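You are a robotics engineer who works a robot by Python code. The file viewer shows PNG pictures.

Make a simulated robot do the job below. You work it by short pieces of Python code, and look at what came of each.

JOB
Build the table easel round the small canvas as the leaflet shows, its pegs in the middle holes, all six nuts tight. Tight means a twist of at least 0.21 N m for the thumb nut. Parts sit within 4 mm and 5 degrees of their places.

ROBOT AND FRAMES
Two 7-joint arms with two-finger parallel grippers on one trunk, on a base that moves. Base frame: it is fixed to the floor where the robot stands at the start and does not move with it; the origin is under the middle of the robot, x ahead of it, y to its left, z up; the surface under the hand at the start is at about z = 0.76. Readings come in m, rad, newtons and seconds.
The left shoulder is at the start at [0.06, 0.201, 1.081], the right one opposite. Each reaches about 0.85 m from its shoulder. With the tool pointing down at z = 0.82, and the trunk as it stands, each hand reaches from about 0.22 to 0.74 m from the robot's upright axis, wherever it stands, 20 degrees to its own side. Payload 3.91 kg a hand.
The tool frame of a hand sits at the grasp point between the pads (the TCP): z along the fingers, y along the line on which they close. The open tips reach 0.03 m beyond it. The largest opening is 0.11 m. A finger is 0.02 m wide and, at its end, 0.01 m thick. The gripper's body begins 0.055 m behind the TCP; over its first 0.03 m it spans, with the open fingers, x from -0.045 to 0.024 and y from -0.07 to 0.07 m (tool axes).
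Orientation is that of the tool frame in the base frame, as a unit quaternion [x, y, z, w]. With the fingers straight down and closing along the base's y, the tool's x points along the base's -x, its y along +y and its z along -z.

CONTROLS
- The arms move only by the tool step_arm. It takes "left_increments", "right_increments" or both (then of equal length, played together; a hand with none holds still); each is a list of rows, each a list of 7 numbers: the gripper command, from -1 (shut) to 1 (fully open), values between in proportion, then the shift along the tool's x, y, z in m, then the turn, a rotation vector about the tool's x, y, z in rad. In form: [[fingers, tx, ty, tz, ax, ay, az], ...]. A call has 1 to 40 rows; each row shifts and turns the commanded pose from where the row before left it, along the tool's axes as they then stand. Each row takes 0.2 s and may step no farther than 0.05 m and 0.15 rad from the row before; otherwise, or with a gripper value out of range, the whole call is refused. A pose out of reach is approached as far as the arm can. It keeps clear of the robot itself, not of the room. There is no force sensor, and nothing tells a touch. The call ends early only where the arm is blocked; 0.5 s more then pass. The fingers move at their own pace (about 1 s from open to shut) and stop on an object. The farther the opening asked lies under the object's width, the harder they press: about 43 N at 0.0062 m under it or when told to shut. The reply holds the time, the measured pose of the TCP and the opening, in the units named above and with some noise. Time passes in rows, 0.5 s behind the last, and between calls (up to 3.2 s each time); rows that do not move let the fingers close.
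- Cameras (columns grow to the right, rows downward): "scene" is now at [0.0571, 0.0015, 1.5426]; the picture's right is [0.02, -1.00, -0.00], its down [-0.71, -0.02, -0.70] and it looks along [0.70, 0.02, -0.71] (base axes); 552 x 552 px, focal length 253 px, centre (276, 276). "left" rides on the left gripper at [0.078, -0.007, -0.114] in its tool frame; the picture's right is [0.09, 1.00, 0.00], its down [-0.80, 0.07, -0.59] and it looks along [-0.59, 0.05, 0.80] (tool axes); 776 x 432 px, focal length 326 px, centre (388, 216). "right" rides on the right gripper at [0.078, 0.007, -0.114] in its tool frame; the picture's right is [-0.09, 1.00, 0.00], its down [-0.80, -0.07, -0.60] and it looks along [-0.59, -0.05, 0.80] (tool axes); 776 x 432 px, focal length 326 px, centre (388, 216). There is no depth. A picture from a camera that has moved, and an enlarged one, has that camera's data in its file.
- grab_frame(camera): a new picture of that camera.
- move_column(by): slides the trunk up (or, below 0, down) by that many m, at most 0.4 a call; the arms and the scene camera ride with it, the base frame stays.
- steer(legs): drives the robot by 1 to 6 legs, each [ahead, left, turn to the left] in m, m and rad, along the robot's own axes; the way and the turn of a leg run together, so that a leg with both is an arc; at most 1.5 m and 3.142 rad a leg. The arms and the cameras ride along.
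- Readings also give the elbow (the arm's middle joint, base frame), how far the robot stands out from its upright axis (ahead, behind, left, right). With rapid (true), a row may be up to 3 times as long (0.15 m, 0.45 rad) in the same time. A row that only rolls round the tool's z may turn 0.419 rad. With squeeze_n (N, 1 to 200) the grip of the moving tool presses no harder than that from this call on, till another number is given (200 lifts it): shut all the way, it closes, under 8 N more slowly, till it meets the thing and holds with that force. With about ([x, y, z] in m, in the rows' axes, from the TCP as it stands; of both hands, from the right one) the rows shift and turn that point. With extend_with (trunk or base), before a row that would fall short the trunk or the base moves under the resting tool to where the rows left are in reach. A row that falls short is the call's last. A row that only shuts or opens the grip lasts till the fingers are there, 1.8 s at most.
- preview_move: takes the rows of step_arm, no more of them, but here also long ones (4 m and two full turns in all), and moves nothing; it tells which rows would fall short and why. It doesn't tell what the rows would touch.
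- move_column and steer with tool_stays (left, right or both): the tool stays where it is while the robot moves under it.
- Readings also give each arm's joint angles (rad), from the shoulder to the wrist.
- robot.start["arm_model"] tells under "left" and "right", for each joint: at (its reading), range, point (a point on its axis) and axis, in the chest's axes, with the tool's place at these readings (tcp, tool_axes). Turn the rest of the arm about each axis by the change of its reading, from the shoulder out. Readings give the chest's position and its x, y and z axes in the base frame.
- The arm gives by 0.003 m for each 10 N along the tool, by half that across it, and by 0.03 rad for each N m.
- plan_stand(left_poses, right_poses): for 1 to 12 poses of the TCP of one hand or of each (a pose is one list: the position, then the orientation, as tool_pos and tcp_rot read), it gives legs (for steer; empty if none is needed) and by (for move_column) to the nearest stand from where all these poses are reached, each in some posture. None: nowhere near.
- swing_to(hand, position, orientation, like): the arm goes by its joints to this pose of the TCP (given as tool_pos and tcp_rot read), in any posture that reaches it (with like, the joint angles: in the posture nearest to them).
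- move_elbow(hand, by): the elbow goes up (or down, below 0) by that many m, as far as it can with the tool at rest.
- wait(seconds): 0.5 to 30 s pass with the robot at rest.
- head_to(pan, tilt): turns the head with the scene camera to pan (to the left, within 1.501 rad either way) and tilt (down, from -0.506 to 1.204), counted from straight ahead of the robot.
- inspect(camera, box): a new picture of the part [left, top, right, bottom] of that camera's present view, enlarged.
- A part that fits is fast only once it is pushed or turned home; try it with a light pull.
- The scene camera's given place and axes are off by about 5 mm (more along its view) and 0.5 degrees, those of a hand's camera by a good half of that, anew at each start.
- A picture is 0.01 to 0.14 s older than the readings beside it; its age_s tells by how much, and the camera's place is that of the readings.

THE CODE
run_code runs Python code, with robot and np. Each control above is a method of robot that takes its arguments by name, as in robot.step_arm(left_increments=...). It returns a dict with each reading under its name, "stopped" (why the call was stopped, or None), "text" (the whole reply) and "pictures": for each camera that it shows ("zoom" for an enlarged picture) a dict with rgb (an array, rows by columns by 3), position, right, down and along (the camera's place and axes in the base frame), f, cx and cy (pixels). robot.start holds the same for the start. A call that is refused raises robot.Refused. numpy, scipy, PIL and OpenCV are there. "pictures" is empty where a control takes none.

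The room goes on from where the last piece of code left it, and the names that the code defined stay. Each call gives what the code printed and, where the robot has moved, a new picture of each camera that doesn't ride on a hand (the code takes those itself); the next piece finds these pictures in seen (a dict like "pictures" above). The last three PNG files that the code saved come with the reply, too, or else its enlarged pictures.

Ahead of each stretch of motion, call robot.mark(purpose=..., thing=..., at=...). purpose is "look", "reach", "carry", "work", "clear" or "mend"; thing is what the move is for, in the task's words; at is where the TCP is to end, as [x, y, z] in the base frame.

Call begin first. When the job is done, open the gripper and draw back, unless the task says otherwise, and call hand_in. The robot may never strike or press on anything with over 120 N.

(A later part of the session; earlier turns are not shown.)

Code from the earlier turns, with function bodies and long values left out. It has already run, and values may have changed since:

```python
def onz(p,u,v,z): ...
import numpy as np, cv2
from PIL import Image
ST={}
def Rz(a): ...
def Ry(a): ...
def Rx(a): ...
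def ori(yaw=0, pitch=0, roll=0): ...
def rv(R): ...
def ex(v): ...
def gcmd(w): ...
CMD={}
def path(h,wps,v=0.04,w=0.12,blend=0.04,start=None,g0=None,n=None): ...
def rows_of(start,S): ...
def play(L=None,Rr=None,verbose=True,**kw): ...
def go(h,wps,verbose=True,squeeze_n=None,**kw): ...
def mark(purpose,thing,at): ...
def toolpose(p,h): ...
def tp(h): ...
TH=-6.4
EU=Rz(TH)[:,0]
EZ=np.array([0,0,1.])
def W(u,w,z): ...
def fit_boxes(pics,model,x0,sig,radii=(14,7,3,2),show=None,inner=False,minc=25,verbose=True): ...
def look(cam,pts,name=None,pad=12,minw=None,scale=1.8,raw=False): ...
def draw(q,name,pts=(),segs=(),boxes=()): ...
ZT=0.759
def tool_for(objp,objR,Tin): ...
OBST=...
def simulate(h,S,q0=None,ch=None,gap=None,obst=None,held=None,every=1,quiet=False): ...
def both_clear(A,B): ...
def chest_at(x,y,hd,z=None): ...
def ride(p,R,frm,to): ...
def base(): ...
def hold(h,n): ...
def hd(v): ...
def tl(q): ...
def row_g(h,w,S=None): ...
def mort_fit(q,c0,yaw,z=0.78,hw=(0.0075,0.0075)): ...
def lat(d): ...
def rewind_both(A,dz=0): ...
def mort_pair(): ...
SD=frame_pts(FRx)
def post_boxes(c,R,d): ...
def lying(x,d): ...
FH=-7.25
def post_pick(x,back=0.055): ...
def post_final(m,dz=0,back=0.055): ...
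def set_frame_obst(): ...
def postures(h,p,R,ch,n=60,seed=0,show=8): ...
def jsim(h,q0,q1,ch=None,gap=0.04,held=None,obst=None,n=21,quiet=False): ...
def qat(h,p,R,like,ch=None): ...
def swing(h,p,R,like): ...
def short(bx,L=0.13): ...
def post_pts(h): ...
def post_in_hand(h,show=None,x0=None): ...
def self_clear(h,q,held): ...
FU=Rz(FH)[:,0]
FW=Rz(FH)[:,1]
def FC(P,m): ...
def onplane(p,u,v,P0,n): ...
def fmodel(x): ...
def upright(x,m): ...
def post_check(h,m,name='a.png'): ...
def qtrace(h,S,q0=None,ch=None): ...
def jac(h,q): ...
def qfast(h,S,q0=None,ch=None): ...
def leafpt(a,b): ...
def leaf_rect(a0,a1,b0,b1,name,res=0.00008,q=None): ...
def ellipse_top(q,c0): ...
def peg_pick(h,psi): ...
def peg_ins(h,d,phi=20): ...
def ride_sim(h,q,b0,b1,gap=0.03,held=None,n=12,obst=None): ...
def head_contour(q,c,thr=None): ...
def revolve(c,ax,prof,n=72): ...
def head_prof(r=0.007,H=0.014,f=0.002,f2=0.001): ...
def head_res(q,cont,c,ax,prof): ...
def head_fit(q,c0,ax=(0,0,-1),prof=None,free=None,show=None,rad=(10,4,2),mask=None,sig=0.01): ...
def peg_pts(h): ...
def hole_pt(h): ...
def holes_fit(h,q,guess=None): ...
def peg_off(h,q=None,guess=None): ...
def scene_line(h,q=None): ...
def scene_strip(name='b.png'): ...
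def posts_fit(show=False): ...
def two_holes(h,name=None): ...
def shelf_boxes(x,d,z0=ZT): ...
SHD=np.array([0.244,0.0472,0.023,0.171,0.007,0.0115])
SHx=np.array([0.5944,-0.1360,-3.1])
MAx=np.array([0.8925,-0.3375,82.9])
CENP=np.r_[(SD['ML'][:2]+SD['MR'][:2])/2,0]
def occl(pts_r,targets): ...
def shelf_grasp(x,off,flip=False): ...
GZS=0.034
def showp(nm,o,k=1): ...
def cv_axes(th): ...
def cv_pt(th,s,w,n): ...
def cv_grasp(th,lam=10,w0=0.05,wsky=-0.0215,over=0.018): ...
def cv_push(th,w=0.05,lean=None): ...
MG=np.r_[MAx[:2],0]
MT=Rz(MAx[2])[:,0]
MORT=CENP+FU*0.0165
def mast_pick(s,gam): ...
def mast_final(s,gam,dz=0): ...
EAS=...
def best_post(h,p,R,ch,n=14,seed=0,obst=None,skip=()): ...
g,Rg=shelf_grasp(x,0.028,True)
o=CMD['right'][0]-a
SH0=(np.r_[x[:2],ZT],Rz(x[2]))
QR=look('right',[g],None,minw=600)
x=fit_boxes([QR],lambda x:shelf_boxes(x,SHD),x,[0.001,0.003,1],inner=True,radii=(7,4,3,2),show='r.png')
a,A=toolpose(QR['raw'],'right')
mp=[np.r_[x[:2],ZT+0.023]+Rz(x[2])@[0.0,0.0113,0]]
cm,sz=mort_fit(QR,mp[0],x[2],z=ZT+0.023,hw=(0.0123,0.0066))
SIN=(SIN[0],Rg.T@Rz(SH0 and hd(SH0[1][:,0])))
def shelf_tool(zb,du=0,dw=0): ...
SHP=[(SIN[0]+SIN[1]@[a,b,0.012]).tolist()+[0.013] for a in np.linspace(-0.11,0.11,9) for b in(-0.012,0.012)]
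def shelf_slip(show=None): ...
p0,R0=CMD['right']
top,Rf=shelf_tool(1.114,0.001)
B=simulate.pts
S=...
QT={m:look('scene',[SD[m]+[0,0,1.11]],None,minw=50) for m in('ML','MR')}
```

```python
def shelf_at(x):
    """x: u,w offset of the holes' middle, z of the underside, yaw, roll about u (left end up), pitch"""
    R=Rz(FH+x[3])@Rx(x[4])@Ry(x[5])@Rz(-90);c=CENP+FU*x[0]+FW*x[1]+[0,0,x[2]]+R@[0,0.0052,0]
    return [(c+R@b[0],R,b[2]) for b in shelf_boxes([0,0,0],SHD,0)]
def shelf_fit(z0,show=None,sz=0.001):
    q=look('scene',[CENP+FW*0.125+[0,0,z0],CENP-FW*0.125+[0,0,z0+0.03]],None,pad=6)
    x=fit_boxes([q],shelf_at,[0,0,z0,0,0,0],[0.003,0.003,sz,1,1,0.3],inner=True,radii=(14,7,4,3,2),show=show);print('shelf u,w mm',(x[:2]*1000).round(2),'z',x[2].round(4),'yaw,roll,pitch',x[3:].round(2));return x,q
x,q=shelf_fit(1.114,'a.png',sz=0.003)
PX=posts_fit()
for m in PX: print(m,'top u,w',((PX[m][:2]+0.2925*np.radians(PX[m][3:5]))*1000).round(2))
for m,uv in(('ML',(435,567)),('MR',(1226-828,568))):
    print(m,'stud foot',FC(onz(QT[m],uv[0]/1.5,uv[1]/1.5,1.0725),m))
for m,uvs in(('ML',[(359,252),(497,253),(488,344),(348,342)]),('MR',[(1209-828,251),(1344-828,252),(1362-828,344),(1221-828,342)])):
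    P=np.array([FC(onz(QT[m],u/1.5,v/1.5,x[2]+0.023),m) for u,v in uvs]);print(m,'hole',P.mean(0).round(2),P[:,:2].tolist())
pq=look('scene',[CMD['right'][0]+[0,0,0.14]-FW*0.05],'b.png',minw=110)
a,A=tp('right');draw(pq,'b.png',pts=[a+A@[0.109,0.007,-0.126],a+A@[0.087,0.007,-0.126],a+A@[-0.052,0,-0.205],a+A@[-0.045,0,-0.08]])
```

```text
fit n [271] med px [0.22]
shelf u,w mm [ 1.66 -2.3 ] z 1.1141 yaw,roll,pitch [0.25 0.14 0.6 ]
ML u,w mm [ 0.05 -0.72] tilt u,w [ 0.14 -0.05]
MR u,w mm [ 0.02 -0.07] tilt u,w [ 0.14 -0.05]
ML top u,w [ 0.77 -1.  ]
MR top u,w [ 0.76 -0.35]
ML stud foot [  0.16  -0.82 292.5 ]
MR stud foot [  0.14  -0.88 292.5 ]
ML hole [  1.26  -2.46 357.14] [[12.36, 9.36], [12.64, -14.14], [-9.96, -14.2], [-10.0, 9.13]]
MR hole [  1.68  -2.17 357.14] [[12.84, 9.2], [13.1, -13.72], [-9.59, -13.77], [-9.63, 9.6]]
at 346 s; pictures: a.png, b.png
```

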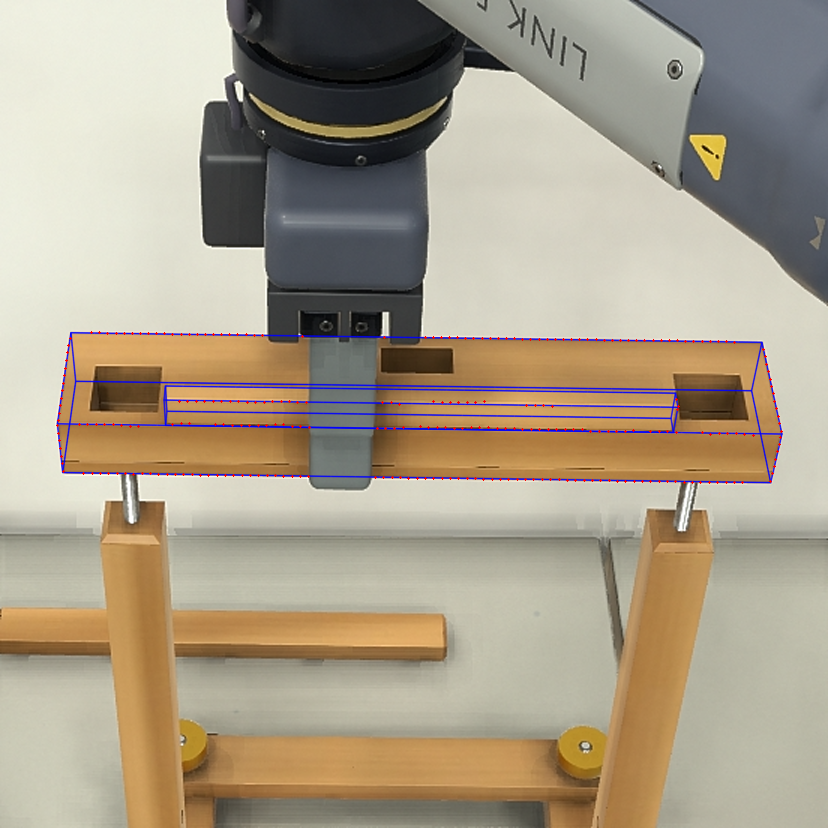

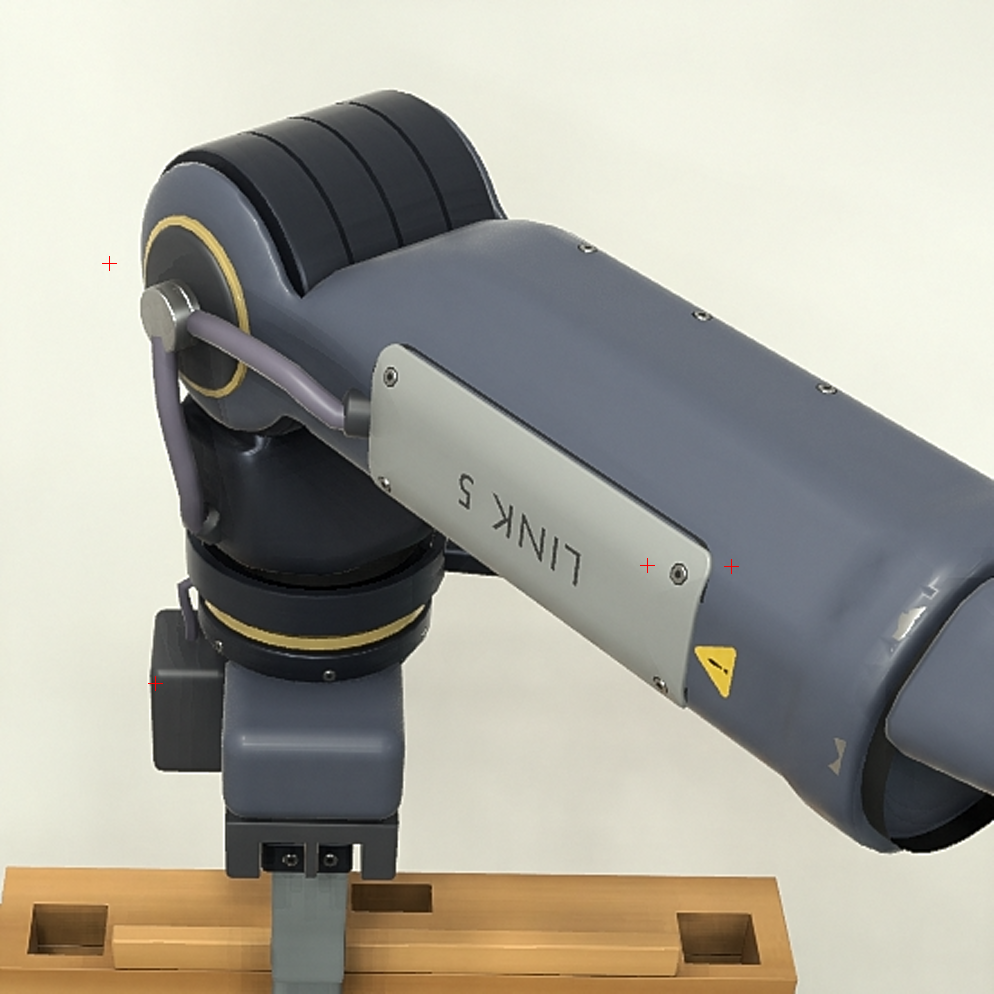

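```python
p,R=CMD['right'];p=p-0.001*FU+0.00145*FW;R=Rz(-0.15)@R
go('right',[(p-[0,0,0.008],R),(p-[0,0,0.038],R)],v=0.014,blend=0.007)
x,q=shelf_fit(1.076,'b.png',sz=0.003)
QT={m:look('scene',[SD[m]+[0,0,1.09]],None,minw=50) for m in('ML','MR')}
Image.fromarray(np.hstack([np.asarray(QT[m]['rgb']).astype(np.uint8) for m in QT])).resize((1656,828),Image.BICUBIC).save('a.png')
```

```text
right pos [ 0.6812 -0.3731  1.1117] err mm [-0.6624 -2.8333  1.3099] rot err deg [ 0.09  0.08 -0.14] gap 0.0467 q [-0.28  0.98  0.42  0.95  2.5  -1.48  2.25] elb [ 0.413 -0.536  1.343] t 346.7
fit n [245] med px [0.22]
shelf u,w mm [ 0.23 -1.4 ] z 1.0773 yaw,roll,pitch [0.   0.44 0.64]
at 347 s; pictures: scene, b.png, a.png
```

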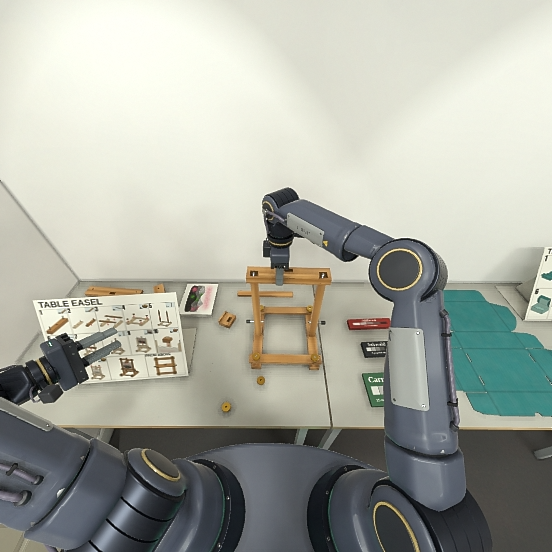

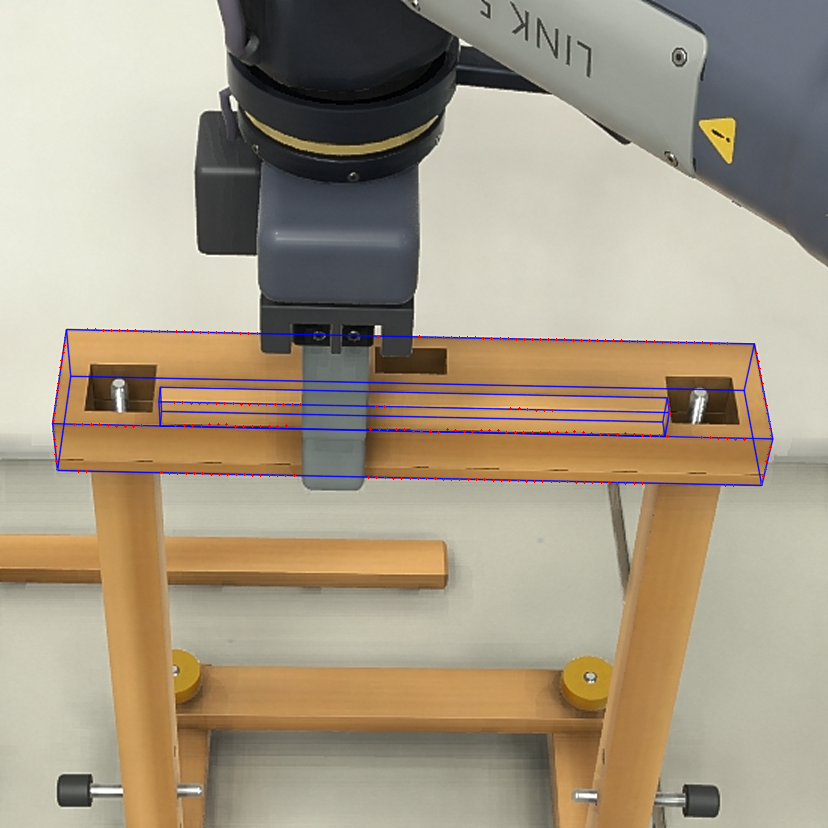

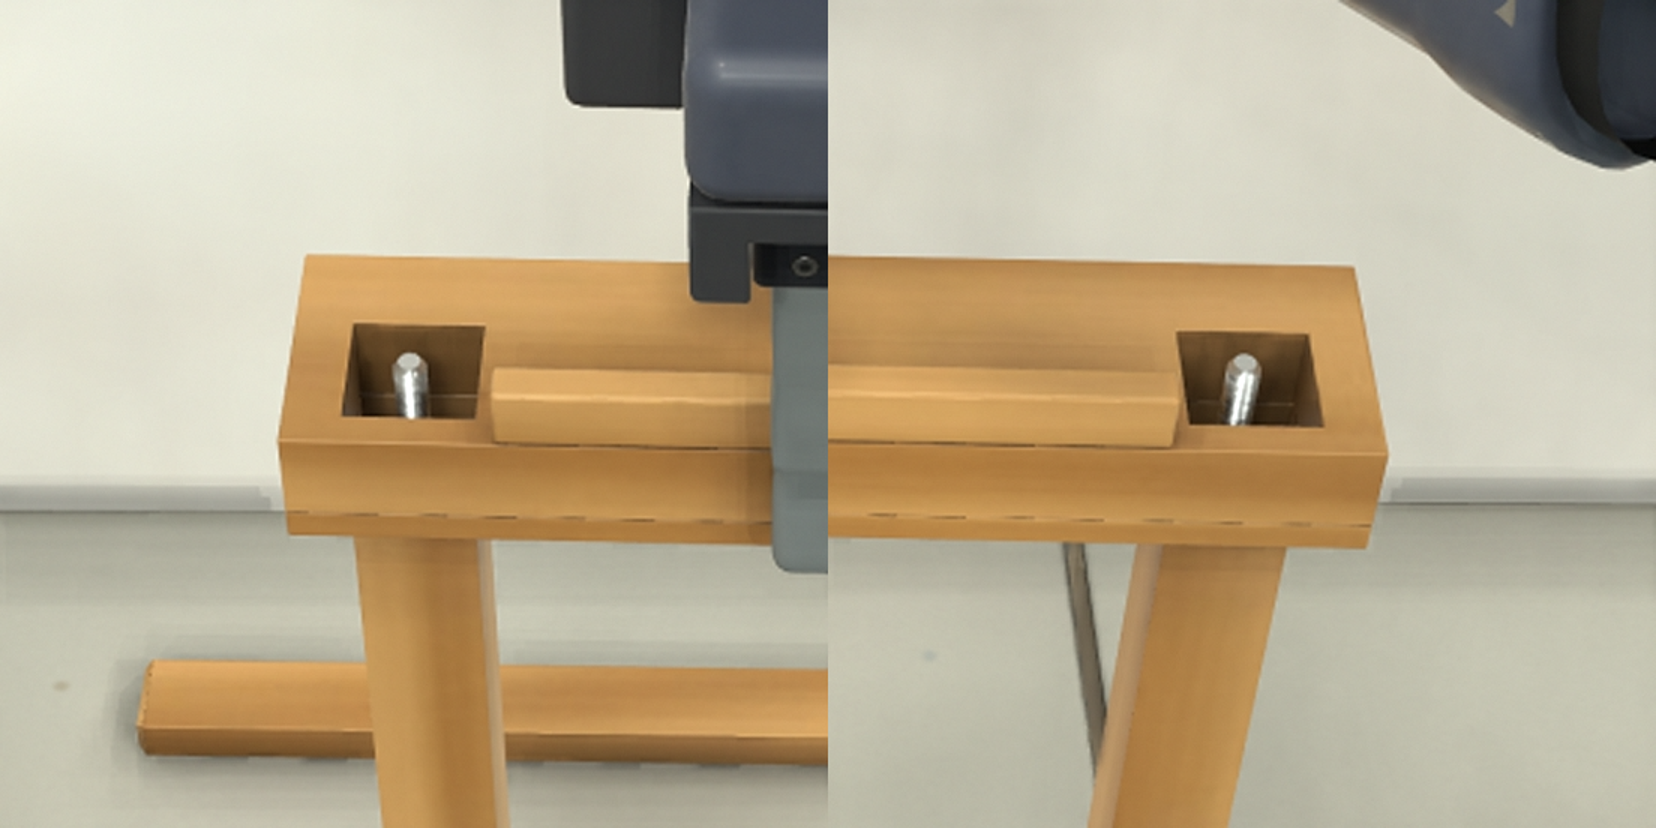

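```python
p,R=CMD['right'];p=p+0.0006*FU+0.0008*FW;R=ex(FU*np.radians(-0.3))@R
S=path('right',[(p-[0,0,0.002],R)],blend=0,n=1);S+=path('right',[(p-[0,0,0.012],R,None,0.005),(p-[0,0,0.04],R,None,0.012)],blend=0,start=S[-1][:2])
mark('work','shelf',shelf_tool(0.8606)[0])
play(None,S)
x,q=shelf_fit(1.036,'b.png',sz=0.003);PX=posts_fit()
QT={m:look('scene',[SD[m]+[0,0,1.06]],None,minw=50) for m in('ML','MR')}
Image.fromarray(np.hstack([np.asarray(QT[m]['rgb']).astype(np.uint8) for m in QT])).resize((1656,828),Image.BICUBIC).save('a.png')
pq=look('scene',[CMD['right'][0]+[0,0,0.11]-FW*0.07],'c.png',minw=90)
a,A=tp('right');draw(pq,'c.png',pts=[a+A@[0.109,0.007,-0.126],a+A@[0.087,0.007,-0.126],a+A@[-0.052,0,-0.205],a+A@[-0.045,0,-0.08]])
```

```text
right pos [ 0.6812 -0.3712  1.0733] err mm [-1.3586 -1.6512  2.9099] rot err deg [-0.11 -0.09 -0.14] gap 0.0467 q [-0.26  1.02  0.4   1.01  2.48 -1.4   2.28] elb [ 0.42  -0.538  1.336] t 348.4
fit n [219] med px [0.22]
shelf u,w mm [ 0.71 -0.35] z 1.037 yaw,roll,pitch [-0.11 -0.22  0.8 ]
ML u,w mm [ 0.04 -0.55] tilt u,w [1.55 0.12]
MR u,w mm [-0.01 -0.11] tilt u,w [ 1.6  -0.46]
at 348 s; pictures: scene, b.png, a.png, c.png
```

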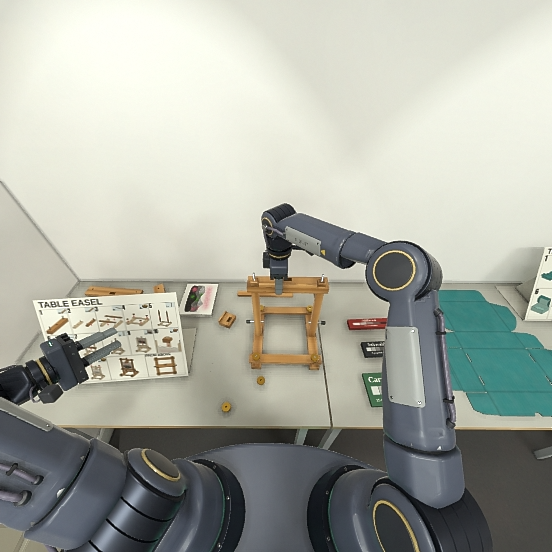

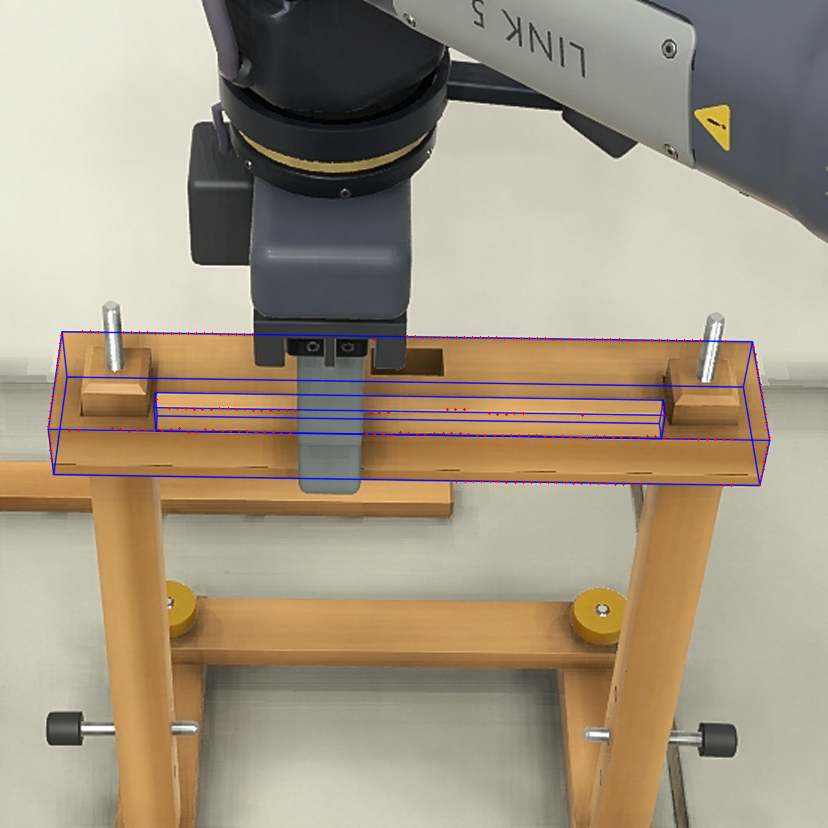

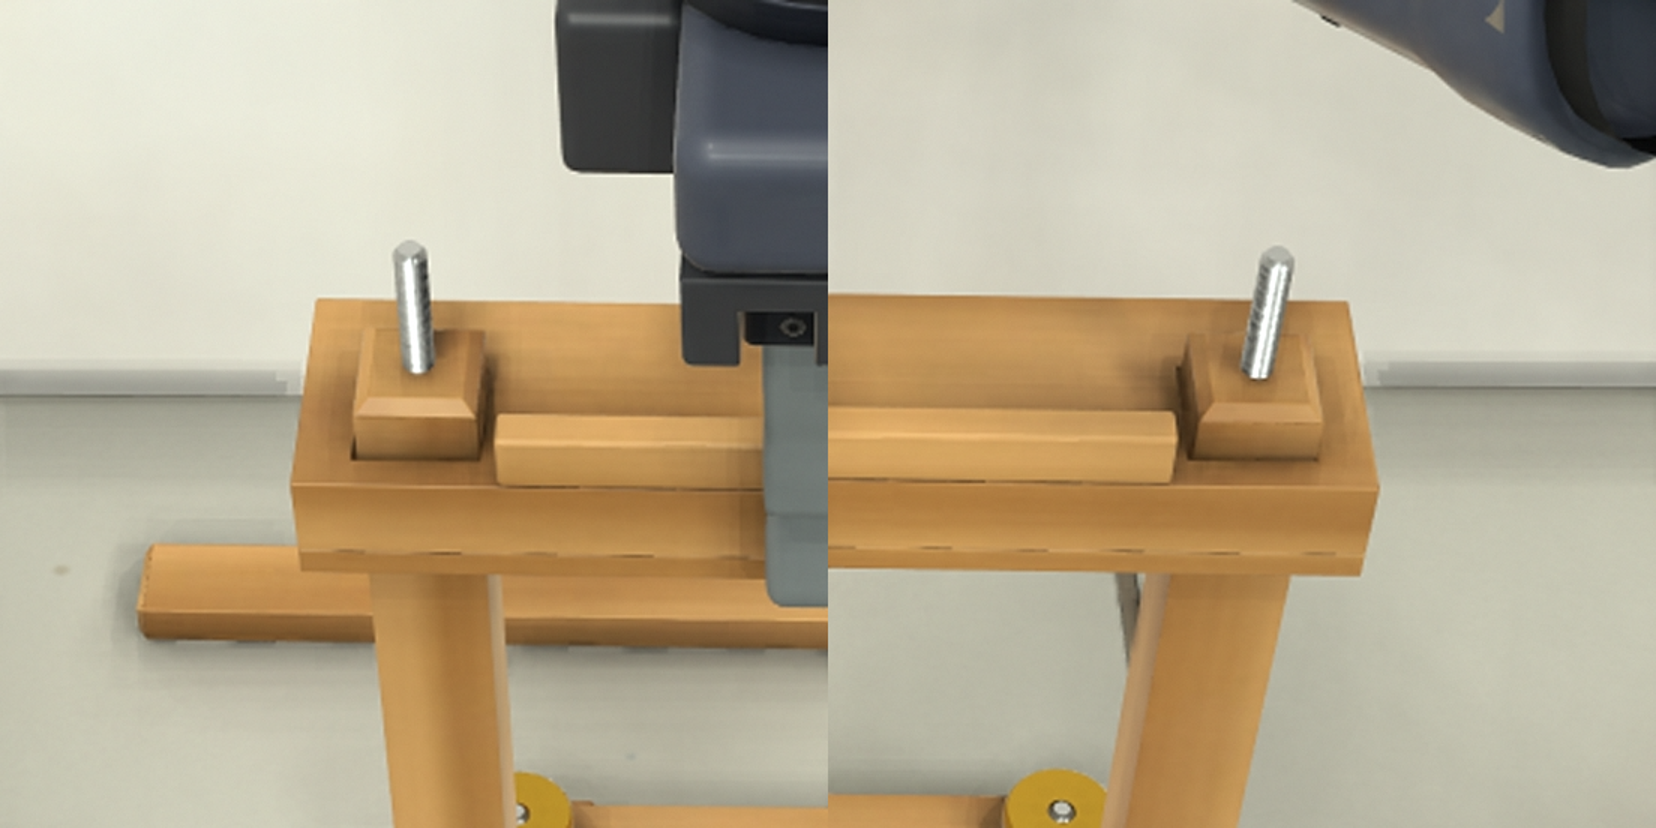

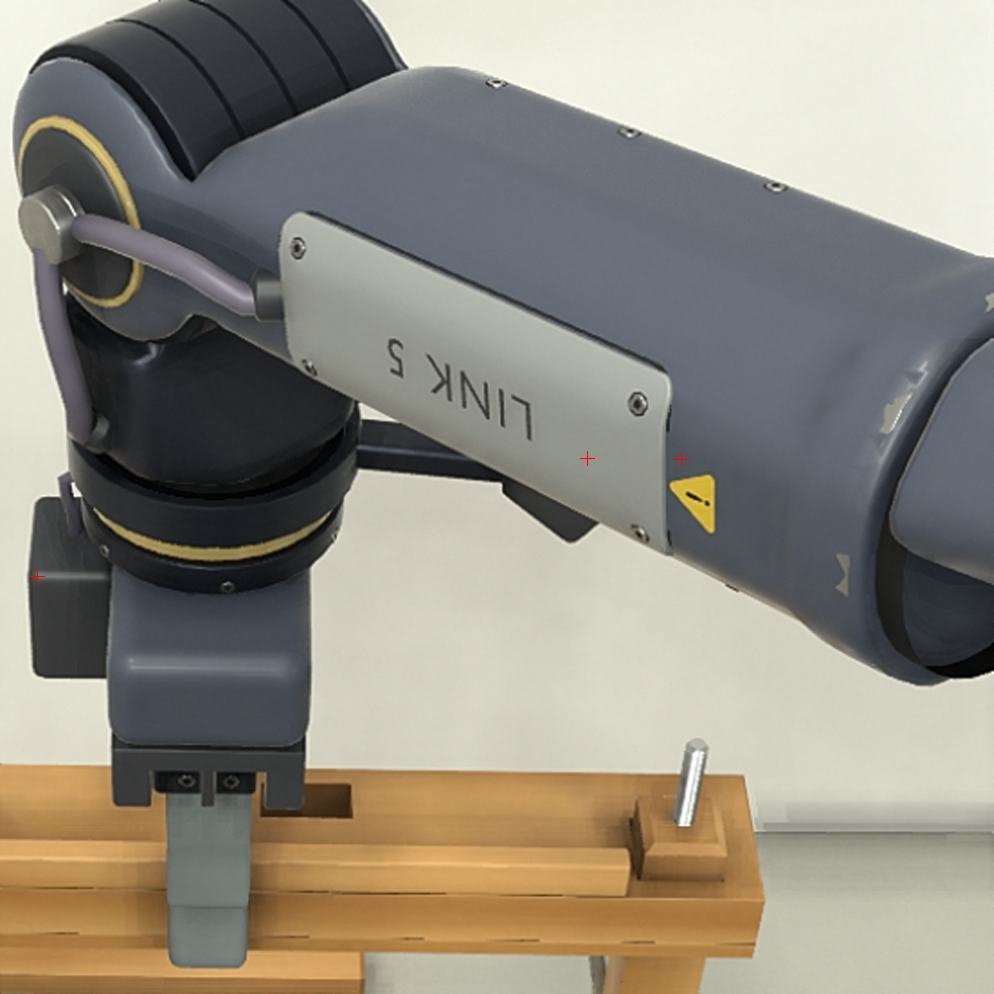

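```python
p,R=CMD['right'];go('right',[(p-[0,0,0.075]-0.0002*FW-0.0003*FU,)],v=0.018,blend=0.012)
x,q=shelf_fit(0.961,'b.png',sz=0.003)
pq=look('scene',[CMD['right'][0]+[0,0,0.11]-FW*0.07],'c.png',minw=90)
a,A=tp('right');draw(pq,'c.png',pts=[a+A@[0.109,0.007,-0.126],a+A@[0.087,0.007,-0.126],a+A@[-0.052,0,-0.205],a+A@[-0.045,0,-0.08]])
ql=look('left',[CENP+[0,0,1.1]],'l.png',minw=400)
simulate('right',path('right',[(CMD['right'][0]-[0,0,0.102],)]),gap=0.07)
```

```text
right pos [ 0.6825 -0.3702  0.9976] err mm [ 0.2643 -0.4906  2.2099] rot err deg [-0.1   0.07 -0.14] gap 0.0467 q [-0.22  1.11  0.38  1.09  2.44 -1.24  2.31] elb [ 0.439 -0.538  1.309] t 350.0
fit n [131] med px [0.59]
shelf u,w mm [ 2.65 -0.36] z 0.9618 yaw,roll,pitch [-1.42  1.06  3.07]
right n 5 ik err 0.0 q end [-0.18  1.28  0.32  1.08  2.38 -1.06  2.33] min margin [2.04 0.78 2.19 1.05 0.43 0.79 0.67] elb [ 0.464 -0.529  1.253] | near: {'arm-postR': (42, 4), 'arm-postL': (8, 4), 'hand-postR': (9, 4), 'hand-postL': (15, 2)}
at 350 s; pictures: scene, b.png, c.png, l.png
```

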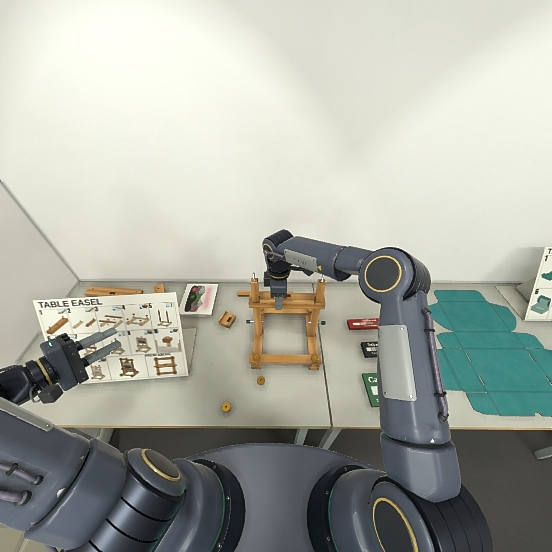

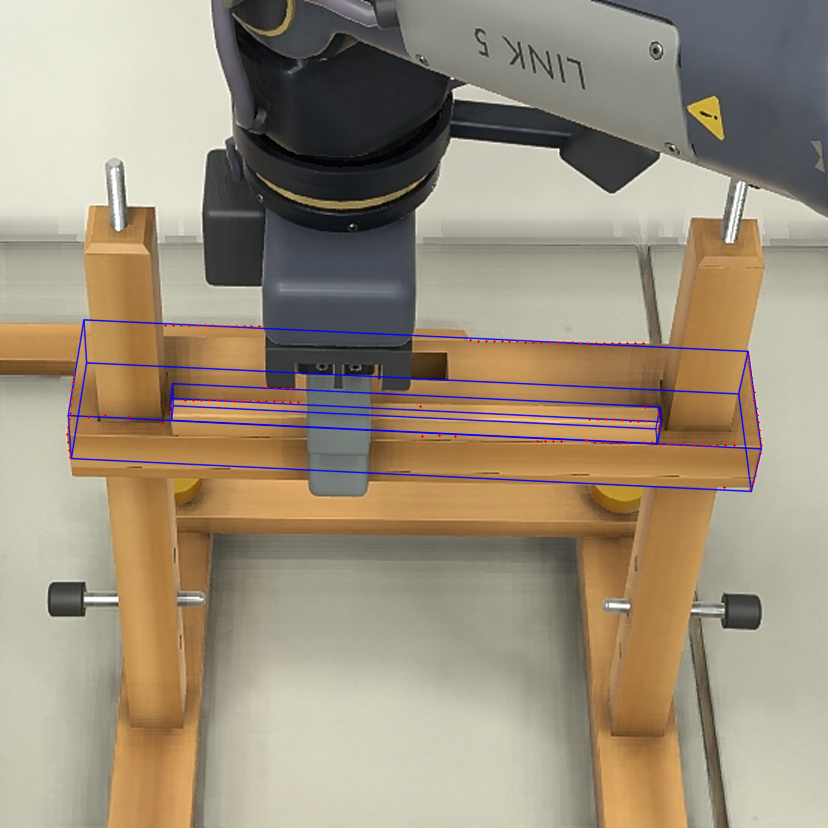

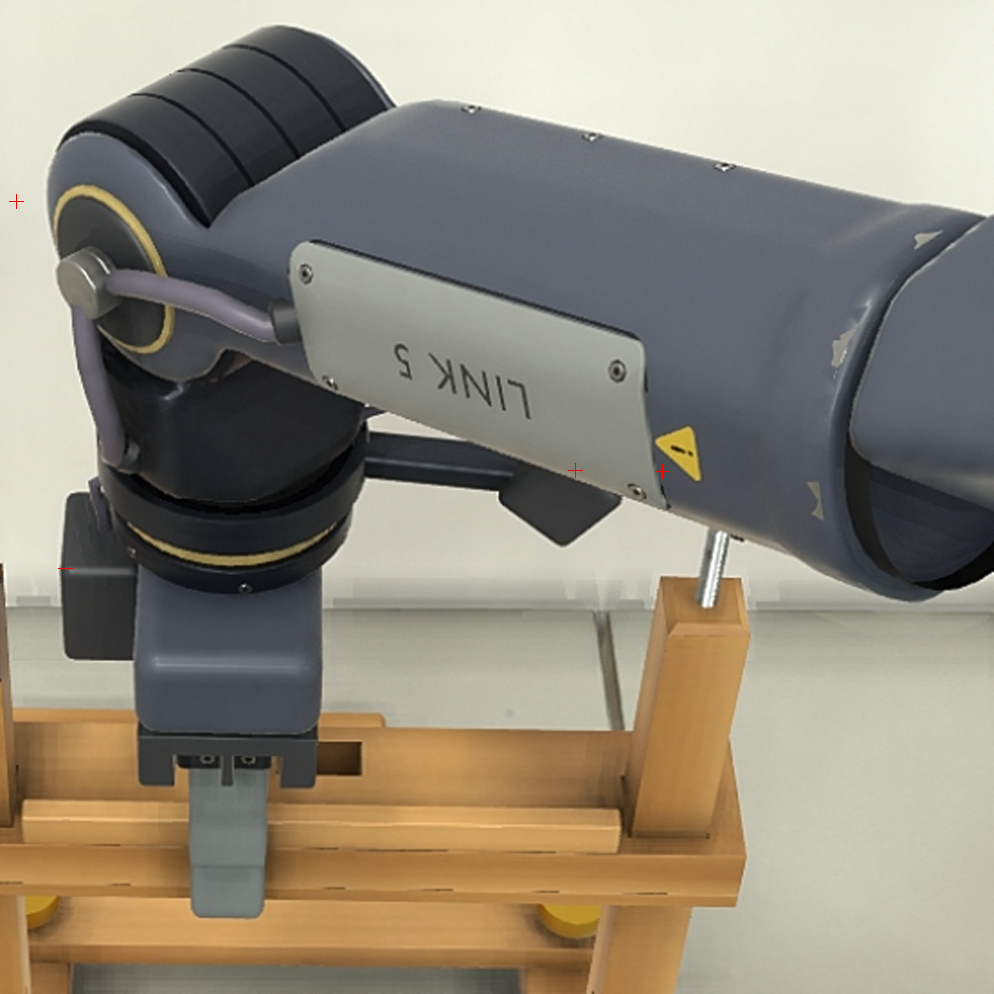

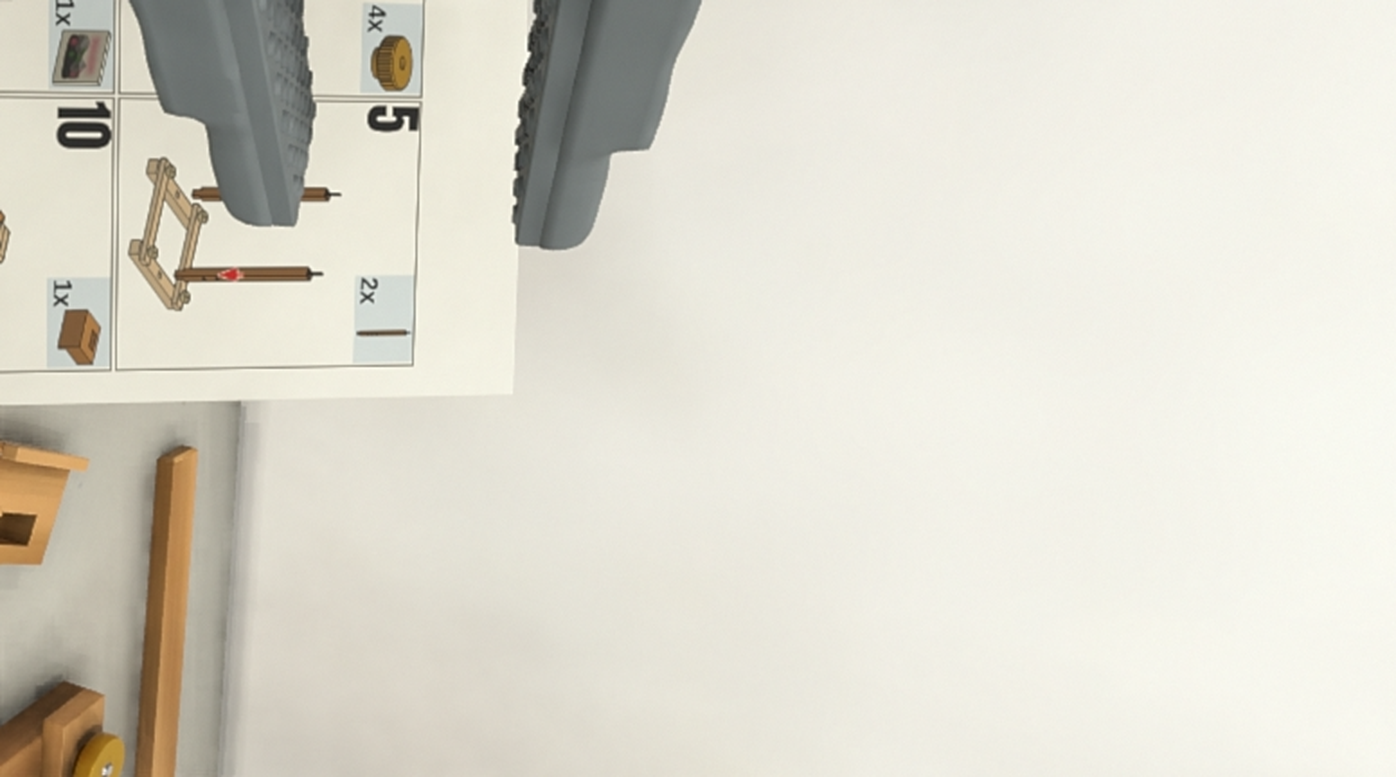

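```python
p,R=CMD['right'];go('right',[(p-[0,0,0.09],R,None,0.018),(p-[0,0,0.102],R,None,0.006)],blend=0.01)
q=look('scene',[hole_pt('left')+FW*0.05,hole_pt('right')-FW*0.05],'b.png',pad=4);draw(q,'b.png',boxes=shelf_at([0.0005,-0.0005,0.8606,0,0,0]))
qr=look('right',[CMD['right'][0]],'r.png',minw=776)
```

```text
right pos [ 0.6826 -0.3718  0.896 ] err mm [ 0.3643 -2.0906  2.6099] rot err deg [ 0.13 -0.19 -0.14] gap 0.0467 q [-0.18  1.27  0.33  1.1   2.37 -1.05  2.34] elb [ 0.462 -0.538  1.257] t 351.8
at 352 s; pictures: scene, b.png, r.png
```

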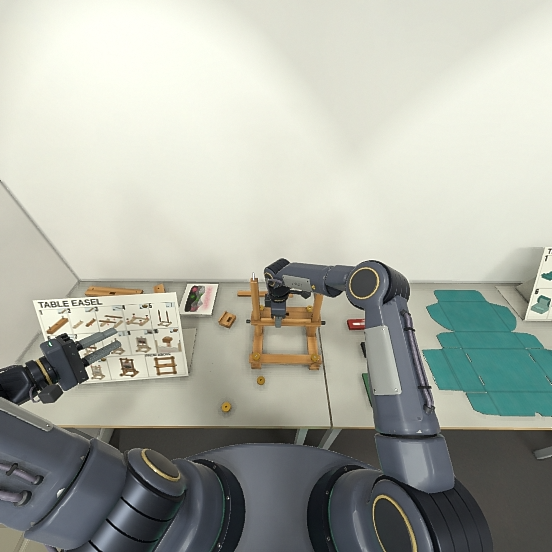

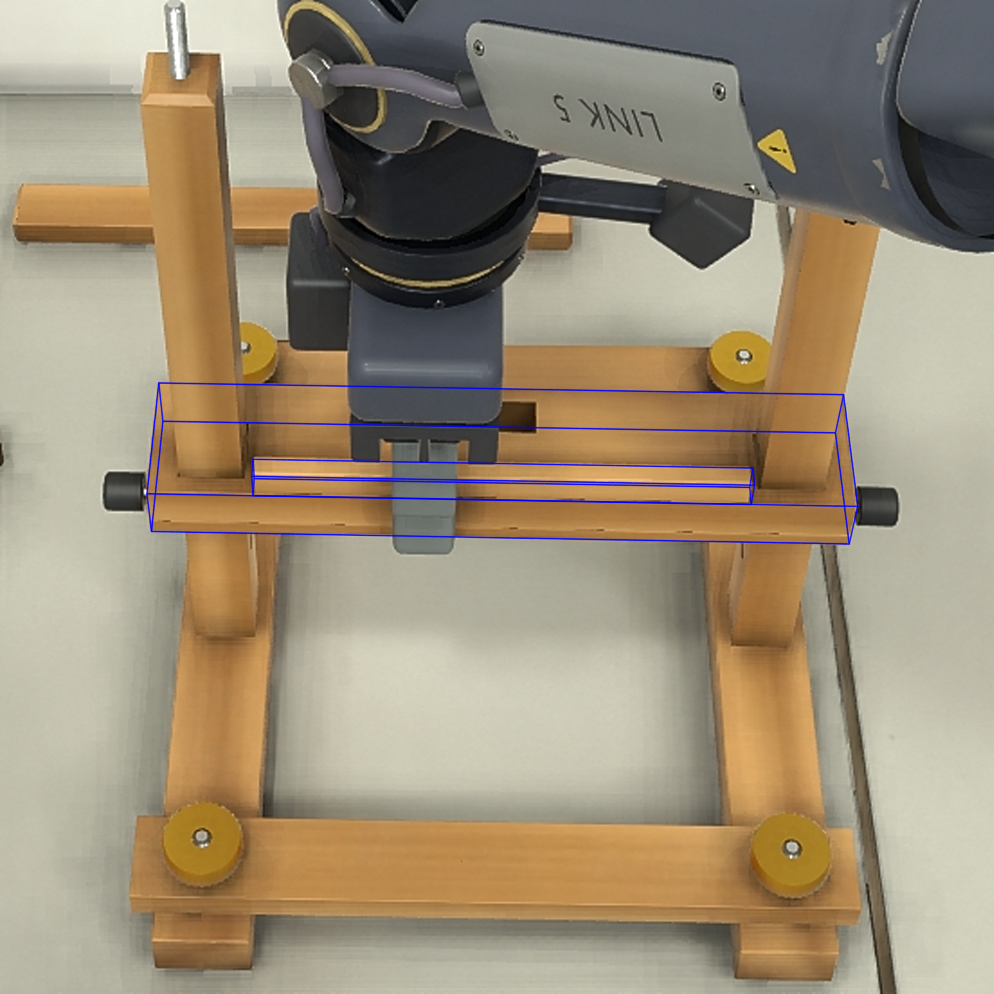

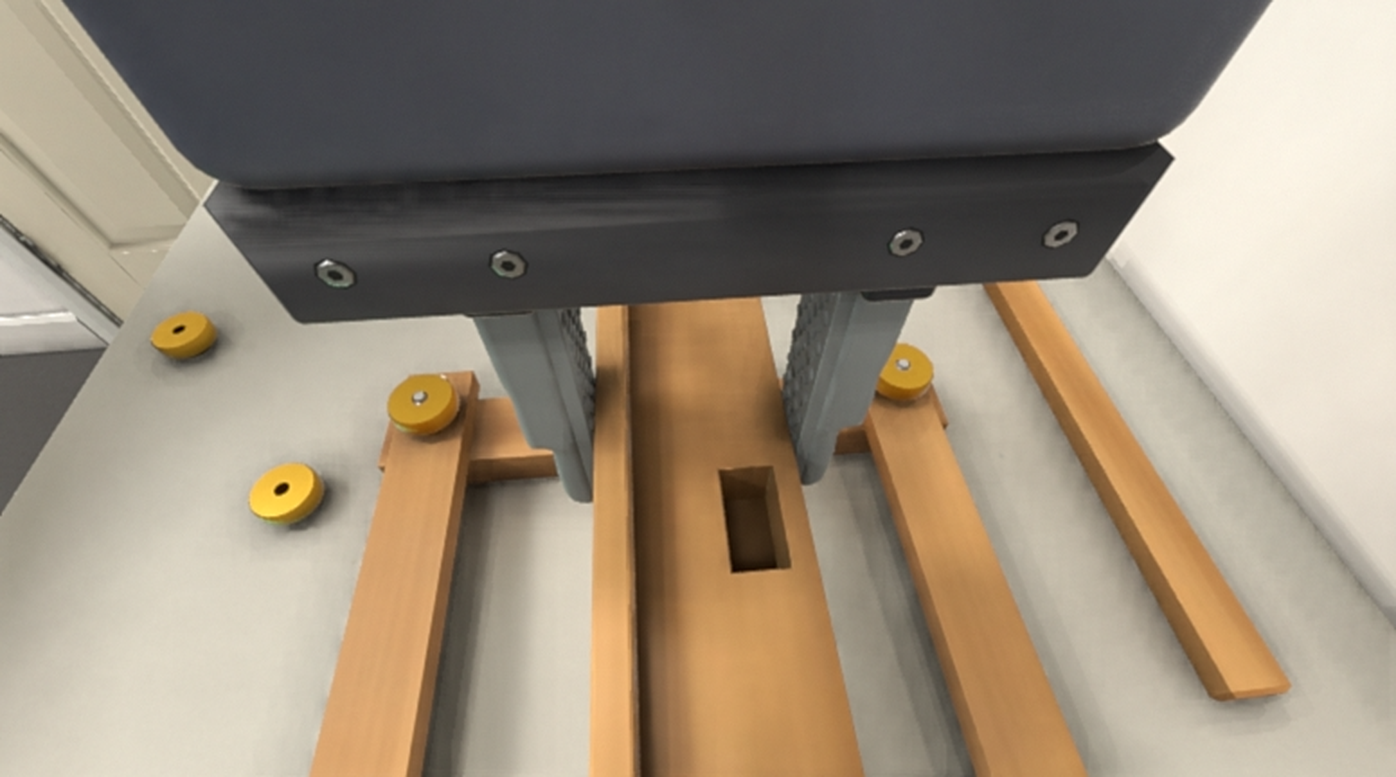

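```python
OBST['shelf2']=EAS['shelf2'];OBST.pop('pegs',None);OBST['holder']=(np.array([0.925,0.114,0.779]),Rz(20),np.array([0.041,0.019,0.021]))
OBST['canvas']=(W(0.888,0.047,ZT+0.008),Rz(TH),np.array([0.084,0.069,0.008]))
def mast_pick(s,gam): R=ori(MAx[2],-gam);return MG+MT*s+[0,0,ZT+0.0075]-R[:,2]*0.03,R
def mast_in(s,gam):
    p,R=mast_pick(s,gam);return R.T@(MG-MT*0.1215+[0,0,ZT+0.0055]-p),R.T@np.array([-MT,np.cross(EZ,-MT),EZ]).T
def mast_tool(Tin,zb,back=False):
    n=FU if back else -FU;return tool_for(MORT+[0,0,zb],np.array([-EZ,np.cross(n,-EZ),n]).T,Tin)
def mast_held(Tin): return [(*(Tin[0]-Tin[1][:,0]*t),0.013) for t in np.linspace(0.01,0.233,10)]
def full(h,S,q,ch,**kw):
    Q,E=qfast(h,S,q,ch);q2=simulate(h,S,q,ch,**kw);print('      alt end',Q[-1].round(2),'max dq',np.abs(np.diff(Q,axis=0)).max(0).round(2));return q2
for st in((0.37,0.05,10),(0.37,0.10,0)):
  ch=chest_at(*st);print('STAND',st)
  for s,gam in((-0.05,35),(0.02,35)):
    Tin=mast_in(s,gam);print(' s',s);pk=mast_pick(s,gam)
    o=best_post('right',*pk,ch,n=30,skip=('wallB',));showp('pick',o,3)
    for back in(False,True): showp('final back=%s'%back,best_post('right',*mast_tool(Tin,0.87,back),ch,n=30),3)
```

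```text
STAND (0.37, 0.05, 10)
 s -0.05
   pick 1.2 [ 0.18  1.21 -0.56  1.43 -0.85  0.57 -0.86] elb [ 0.78 -0.18  1.24] postL 91 mg 0.85
   pick 1.2 [ 0.02  1.33 -0.85  1.43 -0.3   0.45 -1.23] elb [ 0.79 -0.11  1.22] leaflet 115 mg 0.73
   pick 1.2 [ 0.23  1.18 -0.48  1.43 -0.96  0.61 -0.8 ] elb [ 0.78 -0.19  1.24] postL 84 mg 0.88
   final back=False 0.73 [ 1.25  0.44 -0.4   2.36 -1.29 -1.12  0.08] elb [ 0.55 -0.36  1.38] postL 137 mg 0.29
   final back=False 0.73 [ 0.8   0.62 -0.95  2.36 -1.22 -1.42  0.18] elb [ 0.64 -0.34  1.35] postL 110 mg 0.29
   final back=False 0.73 [ 0.78  0.64 -0.97  2.36 -1.22 -1.43  0.18] elb [ 0.64 -0.34  1.35] postL 108 mg 0.29
   final back=True 0.5 [ 0.16  1.26 -1.34  1.33  0.33  1.63  2.23] elb [ 0.79 -0.16  1.22] wallB 25 mg 0.38
   final back=True 0.5 [ 0.72  0.83 -0.09  1.33  2.63 -1.7  -0.21] elb [ 0.69 -0.33  1.3 ] wallB 25 mg 0.23
   final back=True 0.5 [ 0.36  0.95 -0.75  1.33 -0.13  1.59  2.62] elb [ 0.74 -0.25  1.29] wallB 25 mg 0.38
 s 0.02
   pick 1.2 [ 0.03  1.25 -0.56  1.45 -0.77  0.63 -0.8 ] elb [ 0.79 -0.13  1.24] postL 116 mg 0.81
   pick 1.2 [-0.12  1.37 -0.83  1.45 -0.28  0.52 -1.13] elb [ 0.78 -0.07  1.22] leaflet 109 mg 0.69
   pick 1.2 [ 0.07  1.23 -0.5   1.45 -0.85  0.66 -0.75] elb [ 0.79 -0.14  1.24] postL 110 mg 0.83
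   final back=False 0.65 [-0.29 -0.86 -1.49  2.39  0.17  0.06 -1.57] elb [ 0.25 -0.32  1.33] postL 142 mg 0.26
   final back=False 0.65 [-0.37 -0.35 -1.82  2.39 -1.6  -0.57  0.34] elb [ 0.38 -0.3   1.43] postL 143 mg 0.26
   final back=False 0.65 [ 1.35  0.12 -0.26  2.39 -1.5  -0.95  0.36] elb [ 0.5  -0.29  1.45] postL 142 mg 0.26
   final back=True 0.5 [ 0.29  0.81 -0.77  1.35 -0.2   1.71  2.6 ] elb [ 0.72 -0.24  1.34] wallB 25 mg 0.3
   final back=True 0.5 [ 0.09  1.13 -1.39  1.35  0.22  1.71  2.2 ] elb [ 0.77 -0.16  1.27] wallB 25 mg 0.29
   final back=True 0.5 [ 0.65  0.69 -0.15  1.35  2.65 -1.81 -0.26] elb [ 0.67 -0.32  1.34] wallB 25 mg 0.2
STAND (0.37, 0.1, 0)
 s -0.05
   pick 1.2 [ 0.13  1.28 -0.5   1.23 -0.82  0.66 -1.02] elb [ 0.75 -0.17  1.22] postL 82 mg 0.78
   pick 1.2 [-0.    1.38 -0.79  1.23 -0.36  0.56 -1.28] elb [ 0.76 -0.12  1.2 ] postL 109 mg 0.68
   pick 1.2 [ 0.14  1.28 -0.49  1.23  2.31 -0.66  2.13] elb [ 0.75 -0.18  1.22] postL 81 mg 0.55
   final back=False 1.08 [ 1.01  0.46 -0.37  2.22 -1.29 -0.98  0.2 ] elb [ 0.51 -0.32  1.38] postR 137 mg 0.43
   final back=False 1.08 [ 1.02  0.46 -0.36  2.22 -1.29 -0.98  0.2 ] elb [ 0.51 -0.32  1.38] postL 137 mg 0.43
   final back=False 1.08 [ 0.59  0.62 -0.9   2.22 -1.21 -1.26  0.3 ] elb [ 0.59 -0.3   1.36] postL 122 mg 0.43
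   final back=True 0.5 [ 0.18  1.21 -1.06  1.06  0.11  1.73  2.4 ] elb [ 0.74 -0.2   1.23] wallB 25 mg 0.28
   final back=True 0.5 [ 0.29  1.09 -0.73  1.06 -0.14  1.73  2.57] elb [ 0.72 -0.24  1.26] wallB 25 mg 0.28
   final back=True 0.5 [ 0.13  1.36 -1.35  1.06  0.35  1.77  2.24] elb [ 0.76 -0.17  1.2 ] wallB 25 mg 0.24
 s 0.02
   pick 1.2 [-0.01  1.32 -0.51  1.27 -0.77  0.71 -0.93] elb [ 0.76 -0.13  1.22] leaflet 118 mg 0.74
   pick 1.2 [-0.15  1.43 -0.79  1.27 -0.32  0.61 -1.19] elb [ 0.76 -0.07  1.21] leaflet 97 mg 0.63
   pick 1.2 [-0.    1.32 -0.5   1.27  2.36 -0.71  2.22] elb [ 0.76 -0.13  1.22] leaflet 119 mg 0.5
   final back=False 1.01 [ 0.17  0.61 -1.42  2.25  1.82  1.38 -2.59] elb [ 0.62 -0.23  1.39] postL 139 mg 0.4
   final back=False 1.01 [ 0.47  0.28 -0.94  2.25 -1.44 -1.02  0.48] elb [ 0.51 -0.25  1.43] postL 142 mg 0.4
   final back=False 1.01 [ 0.36  0.34 -1.08  2.25 -1.42 -1.08  0.49] elb [ 0.53 -0.25  1.43] postL 142 mg 0.4
   final back=True 0.47 [ 0.12  1.08 -1.08  1.08  0.02  1.82  2.37] elb [ 0.72 -0.19  1.28] wallB 25 mg 0.19
   final back=True 0.47 [ 0.11  1.1  -1.13  1.08  0.06  1.82  2.34] elb [ 0.73 -0.19  1.28] wallB 25 mg 0.19
   final back=True 0.43 [ 0.25  0.95 -0.71  1.08 -0.22  1.84  2.56] elb [ 0.69 -0.23  1.31] wallB 25 mg 0.17
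at 352 s; pictures: none, as the robot has not moved
```

```python
b0=base();ST4=(0.375,0.10,3);ch4=chest_at(*ST4)
sM,gM=-0.05,35;Tin=mast_in(sM,gM);pkM,RkM=mast_pick(sM,gM);preM=pkM-RkM[:,2]*0.05+[0,0,0.015];MH=mast_held(Tin)
upR=(np.array([0.85,-0.25,1.17]),ori(80,-20));uR=ride(*upR,ST4,b0);print(uR[0])
p,R=CMD['right']
SR=path('right',[(p+[0,0,0.05],R),(p+[0,0,0.14]-FU*0.09,R),((0.54,-0.55,1.14),R@ex(0.6*rv(R.T@uR[1]))),uR],g0=gcmd(0.068),v=0.042)
qR=full('right',SR,None,None);A=simulate.pts
ride_sim('right',qR,b0,ST4,gap=0.068,n=20)
S2=path('right',[(preM+[-0.01,0.03,0.10],RkM),(preM,RkM),(pkM,RkM)],start=upR,g0=gcmd(0.04));qR2=full('right',S2,qR,ch4)
upL=(np.array([0.83,0.18,1.12]),Rz(TH)@ori(-90));uL=ride(*upL,ST4,b0);print(uL[0])
qLw=qat('left',*uL,[0.1,0.7,0.1,1.7,-0.5,0.9,-0.7]);print(qLw.round(2));jsim('left',ST['left_joint angles'],qLw,gap=0.03);print(both_clear(jsim.pts,A[-1:]))
ride_sim('left',qLw,b0,ST4,n=20)
S3=path('left',[((0.80,0.0,0.95),cv_push(0)[1]),(cv_push(0)[0]-EU*0.04,cv_push(0)[1]),cv_push(0)]+[cv_push(t) for t in(15,30,45,55)],start=upL,g0=-1);qL3=full('left',S3,qLw,ch4)
simulate('left',[(*upL,-0.5)],qLw,ch4,quiet=True);BL=simulate.pts
fin=mast_tool(Tin,0.87)
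for via in([((0.87,-0.33,1.0),ori(80,-20)),((0.80,-0.37,1.17),ori(60,25)),((0.68,-0.39,1.15),ori(20,52))],[((0.87,-0.33,1.0),ori(83,-10)),((0.80,-0.38,1.16),ori(70,45)),((0.68,-0.39,1.15),ori(25,55))]):
    S4=path('right',[(pkM+[0,0,0.06],RkM)]+via+[(fin[0]+[0,0,0.07],fin[1]),fin],start=(pkM,RkM),g0=-1,w=0.125);qR4=full('right',S4,qR2,ch4,held=MH,gap=0.024);print(both_clear(simulate.pts,BL),round(min(self_clear('right',q,MH) for q in qfast('right',S4,qR2,ch4)[0]),3))
```

```text
[ 0.5074 -0.7375  1.17  ]
right n 17 ik err 0.0 q end [ 0.23  0.32  0.21  1.5   2.38 -1.45  1.93] min margin [2.02 0.79 2.16 1.05 0.38 0.56 0.53] elb [ 0.23  -0.652  1.436] | near: {'arm-postL': (9, 0), 'hand-postR': (9, 1), 'hand-postL': (15, 0), 'hand-shelf2': (1, 0)}
      alt end [ 0.24  0.32  0.22  1.5   2.38 -1.45  1.94] max dq [0.06 0.1  0.03 0.12 0.02 0.05 0.07]
right ride near: {'hand-postR': (39, np.float64(0.53))}
right n 13 ik err 0.0 q end [ 0.43  1.17 -0.08  1.29  1.82 -0.85  2.35] min margin [1.82 0.89 2.36 1.06 0.5  0.57 0.65] elb [ 0.735 -0.25   1.222] | near: {'arm-wallB': (24, 11), 'arm-postL': (45, 12), 'hand-wallB': (21, 11), 'hand-table': (4, 12), 'hand-nutRL': (42, 12)}
      alt end [ 0.43  1.17 -0.08  1.29  1.82 -0.85  2.35] max dq [0.04 0.09 0.04 0.06 0.07 0.08 0.06]
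[ 0.57   -0.3116  1.12  ]
[-0.23  0.59  0.36  1.57 -0.52  1.26 -0.96]
left swing mid [ 0.752 -0.033  1.067] zmin 1.055 | near: {'hand-leaflet': (7, 6), 'hand-postL': (16, 18)}
(260, 20)
left ride near: {}
left n 18 ik err 0.0 q end [-0.65  1.27  0.12  1.22 -0.75  0.8  -0.52] min margin [1.6  0.5  2.21 1.   2.11 0.76 2.04] elb [0.686 0.169 1.305] | near: {'hand-leaflet': (44, 7), 'hand-prop': (27, 10), 'hand-table': (13, 11), 'hand-canvas': (-1, 12)}
      alt end [-0.65  1.27  0.12  1.22 -0.75  0.8  -0.52] max dq [0.04 0.1  0.04 0.1  0.04 0.07 0.07]
right n 27 ik err 0.0127 q end [ 2.23  2.04  2.11  2.2   1.27 -1.24  2.9 ] min margin [0.02 0.02 0.28 0.41 0.02 0.63 0.02] elb [ 0.268 -0.279  0.918] | near: {'arm-wallB': (24, 0), 'hand-wallB': (21, 0), 'hand-table': (14, 0), 'hand-postR': (43, 22), 'hand-shelf2': (41, 26), 'held-table': (3, 0), 'held-shelf2': (-25, 26)}
      alt end [ 1.55  0.43  0.13  2.22  4.9  -0.83  0.15] max dq [0.09 0.12 0.06 0.1  0.2  0.11 0.2 ]
(267, 9) 0.129
right n 28 ik err 0.0127 q end [ 2.23  2.04  2.11  2.2   1.27 -1.24  2.9 ] min margin [0.02 0.02 0.29 0.41 0.02 0.44 0.03] elb [ 0.268 -0.279  0.918] | near: {'arm-wallB': (24, 0), 'hand-wallB': (21, 0), 'hand-table': (15, 0), 'hand-postR': (41, 23), 'hand-shelf2': (41, 27), 'held-table': (4, 0), 'held-shelf2': (-25, 27)}
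      alt end [ 1.81  0.46  0.43  2.22  4.88 -0.7   0.12] max dq [0.1  0.12 0.09 0.12 0.19 0.12 0.21]
(267, 7) 0.129
at 352 s; pictures: none, as the robot has not moved
```

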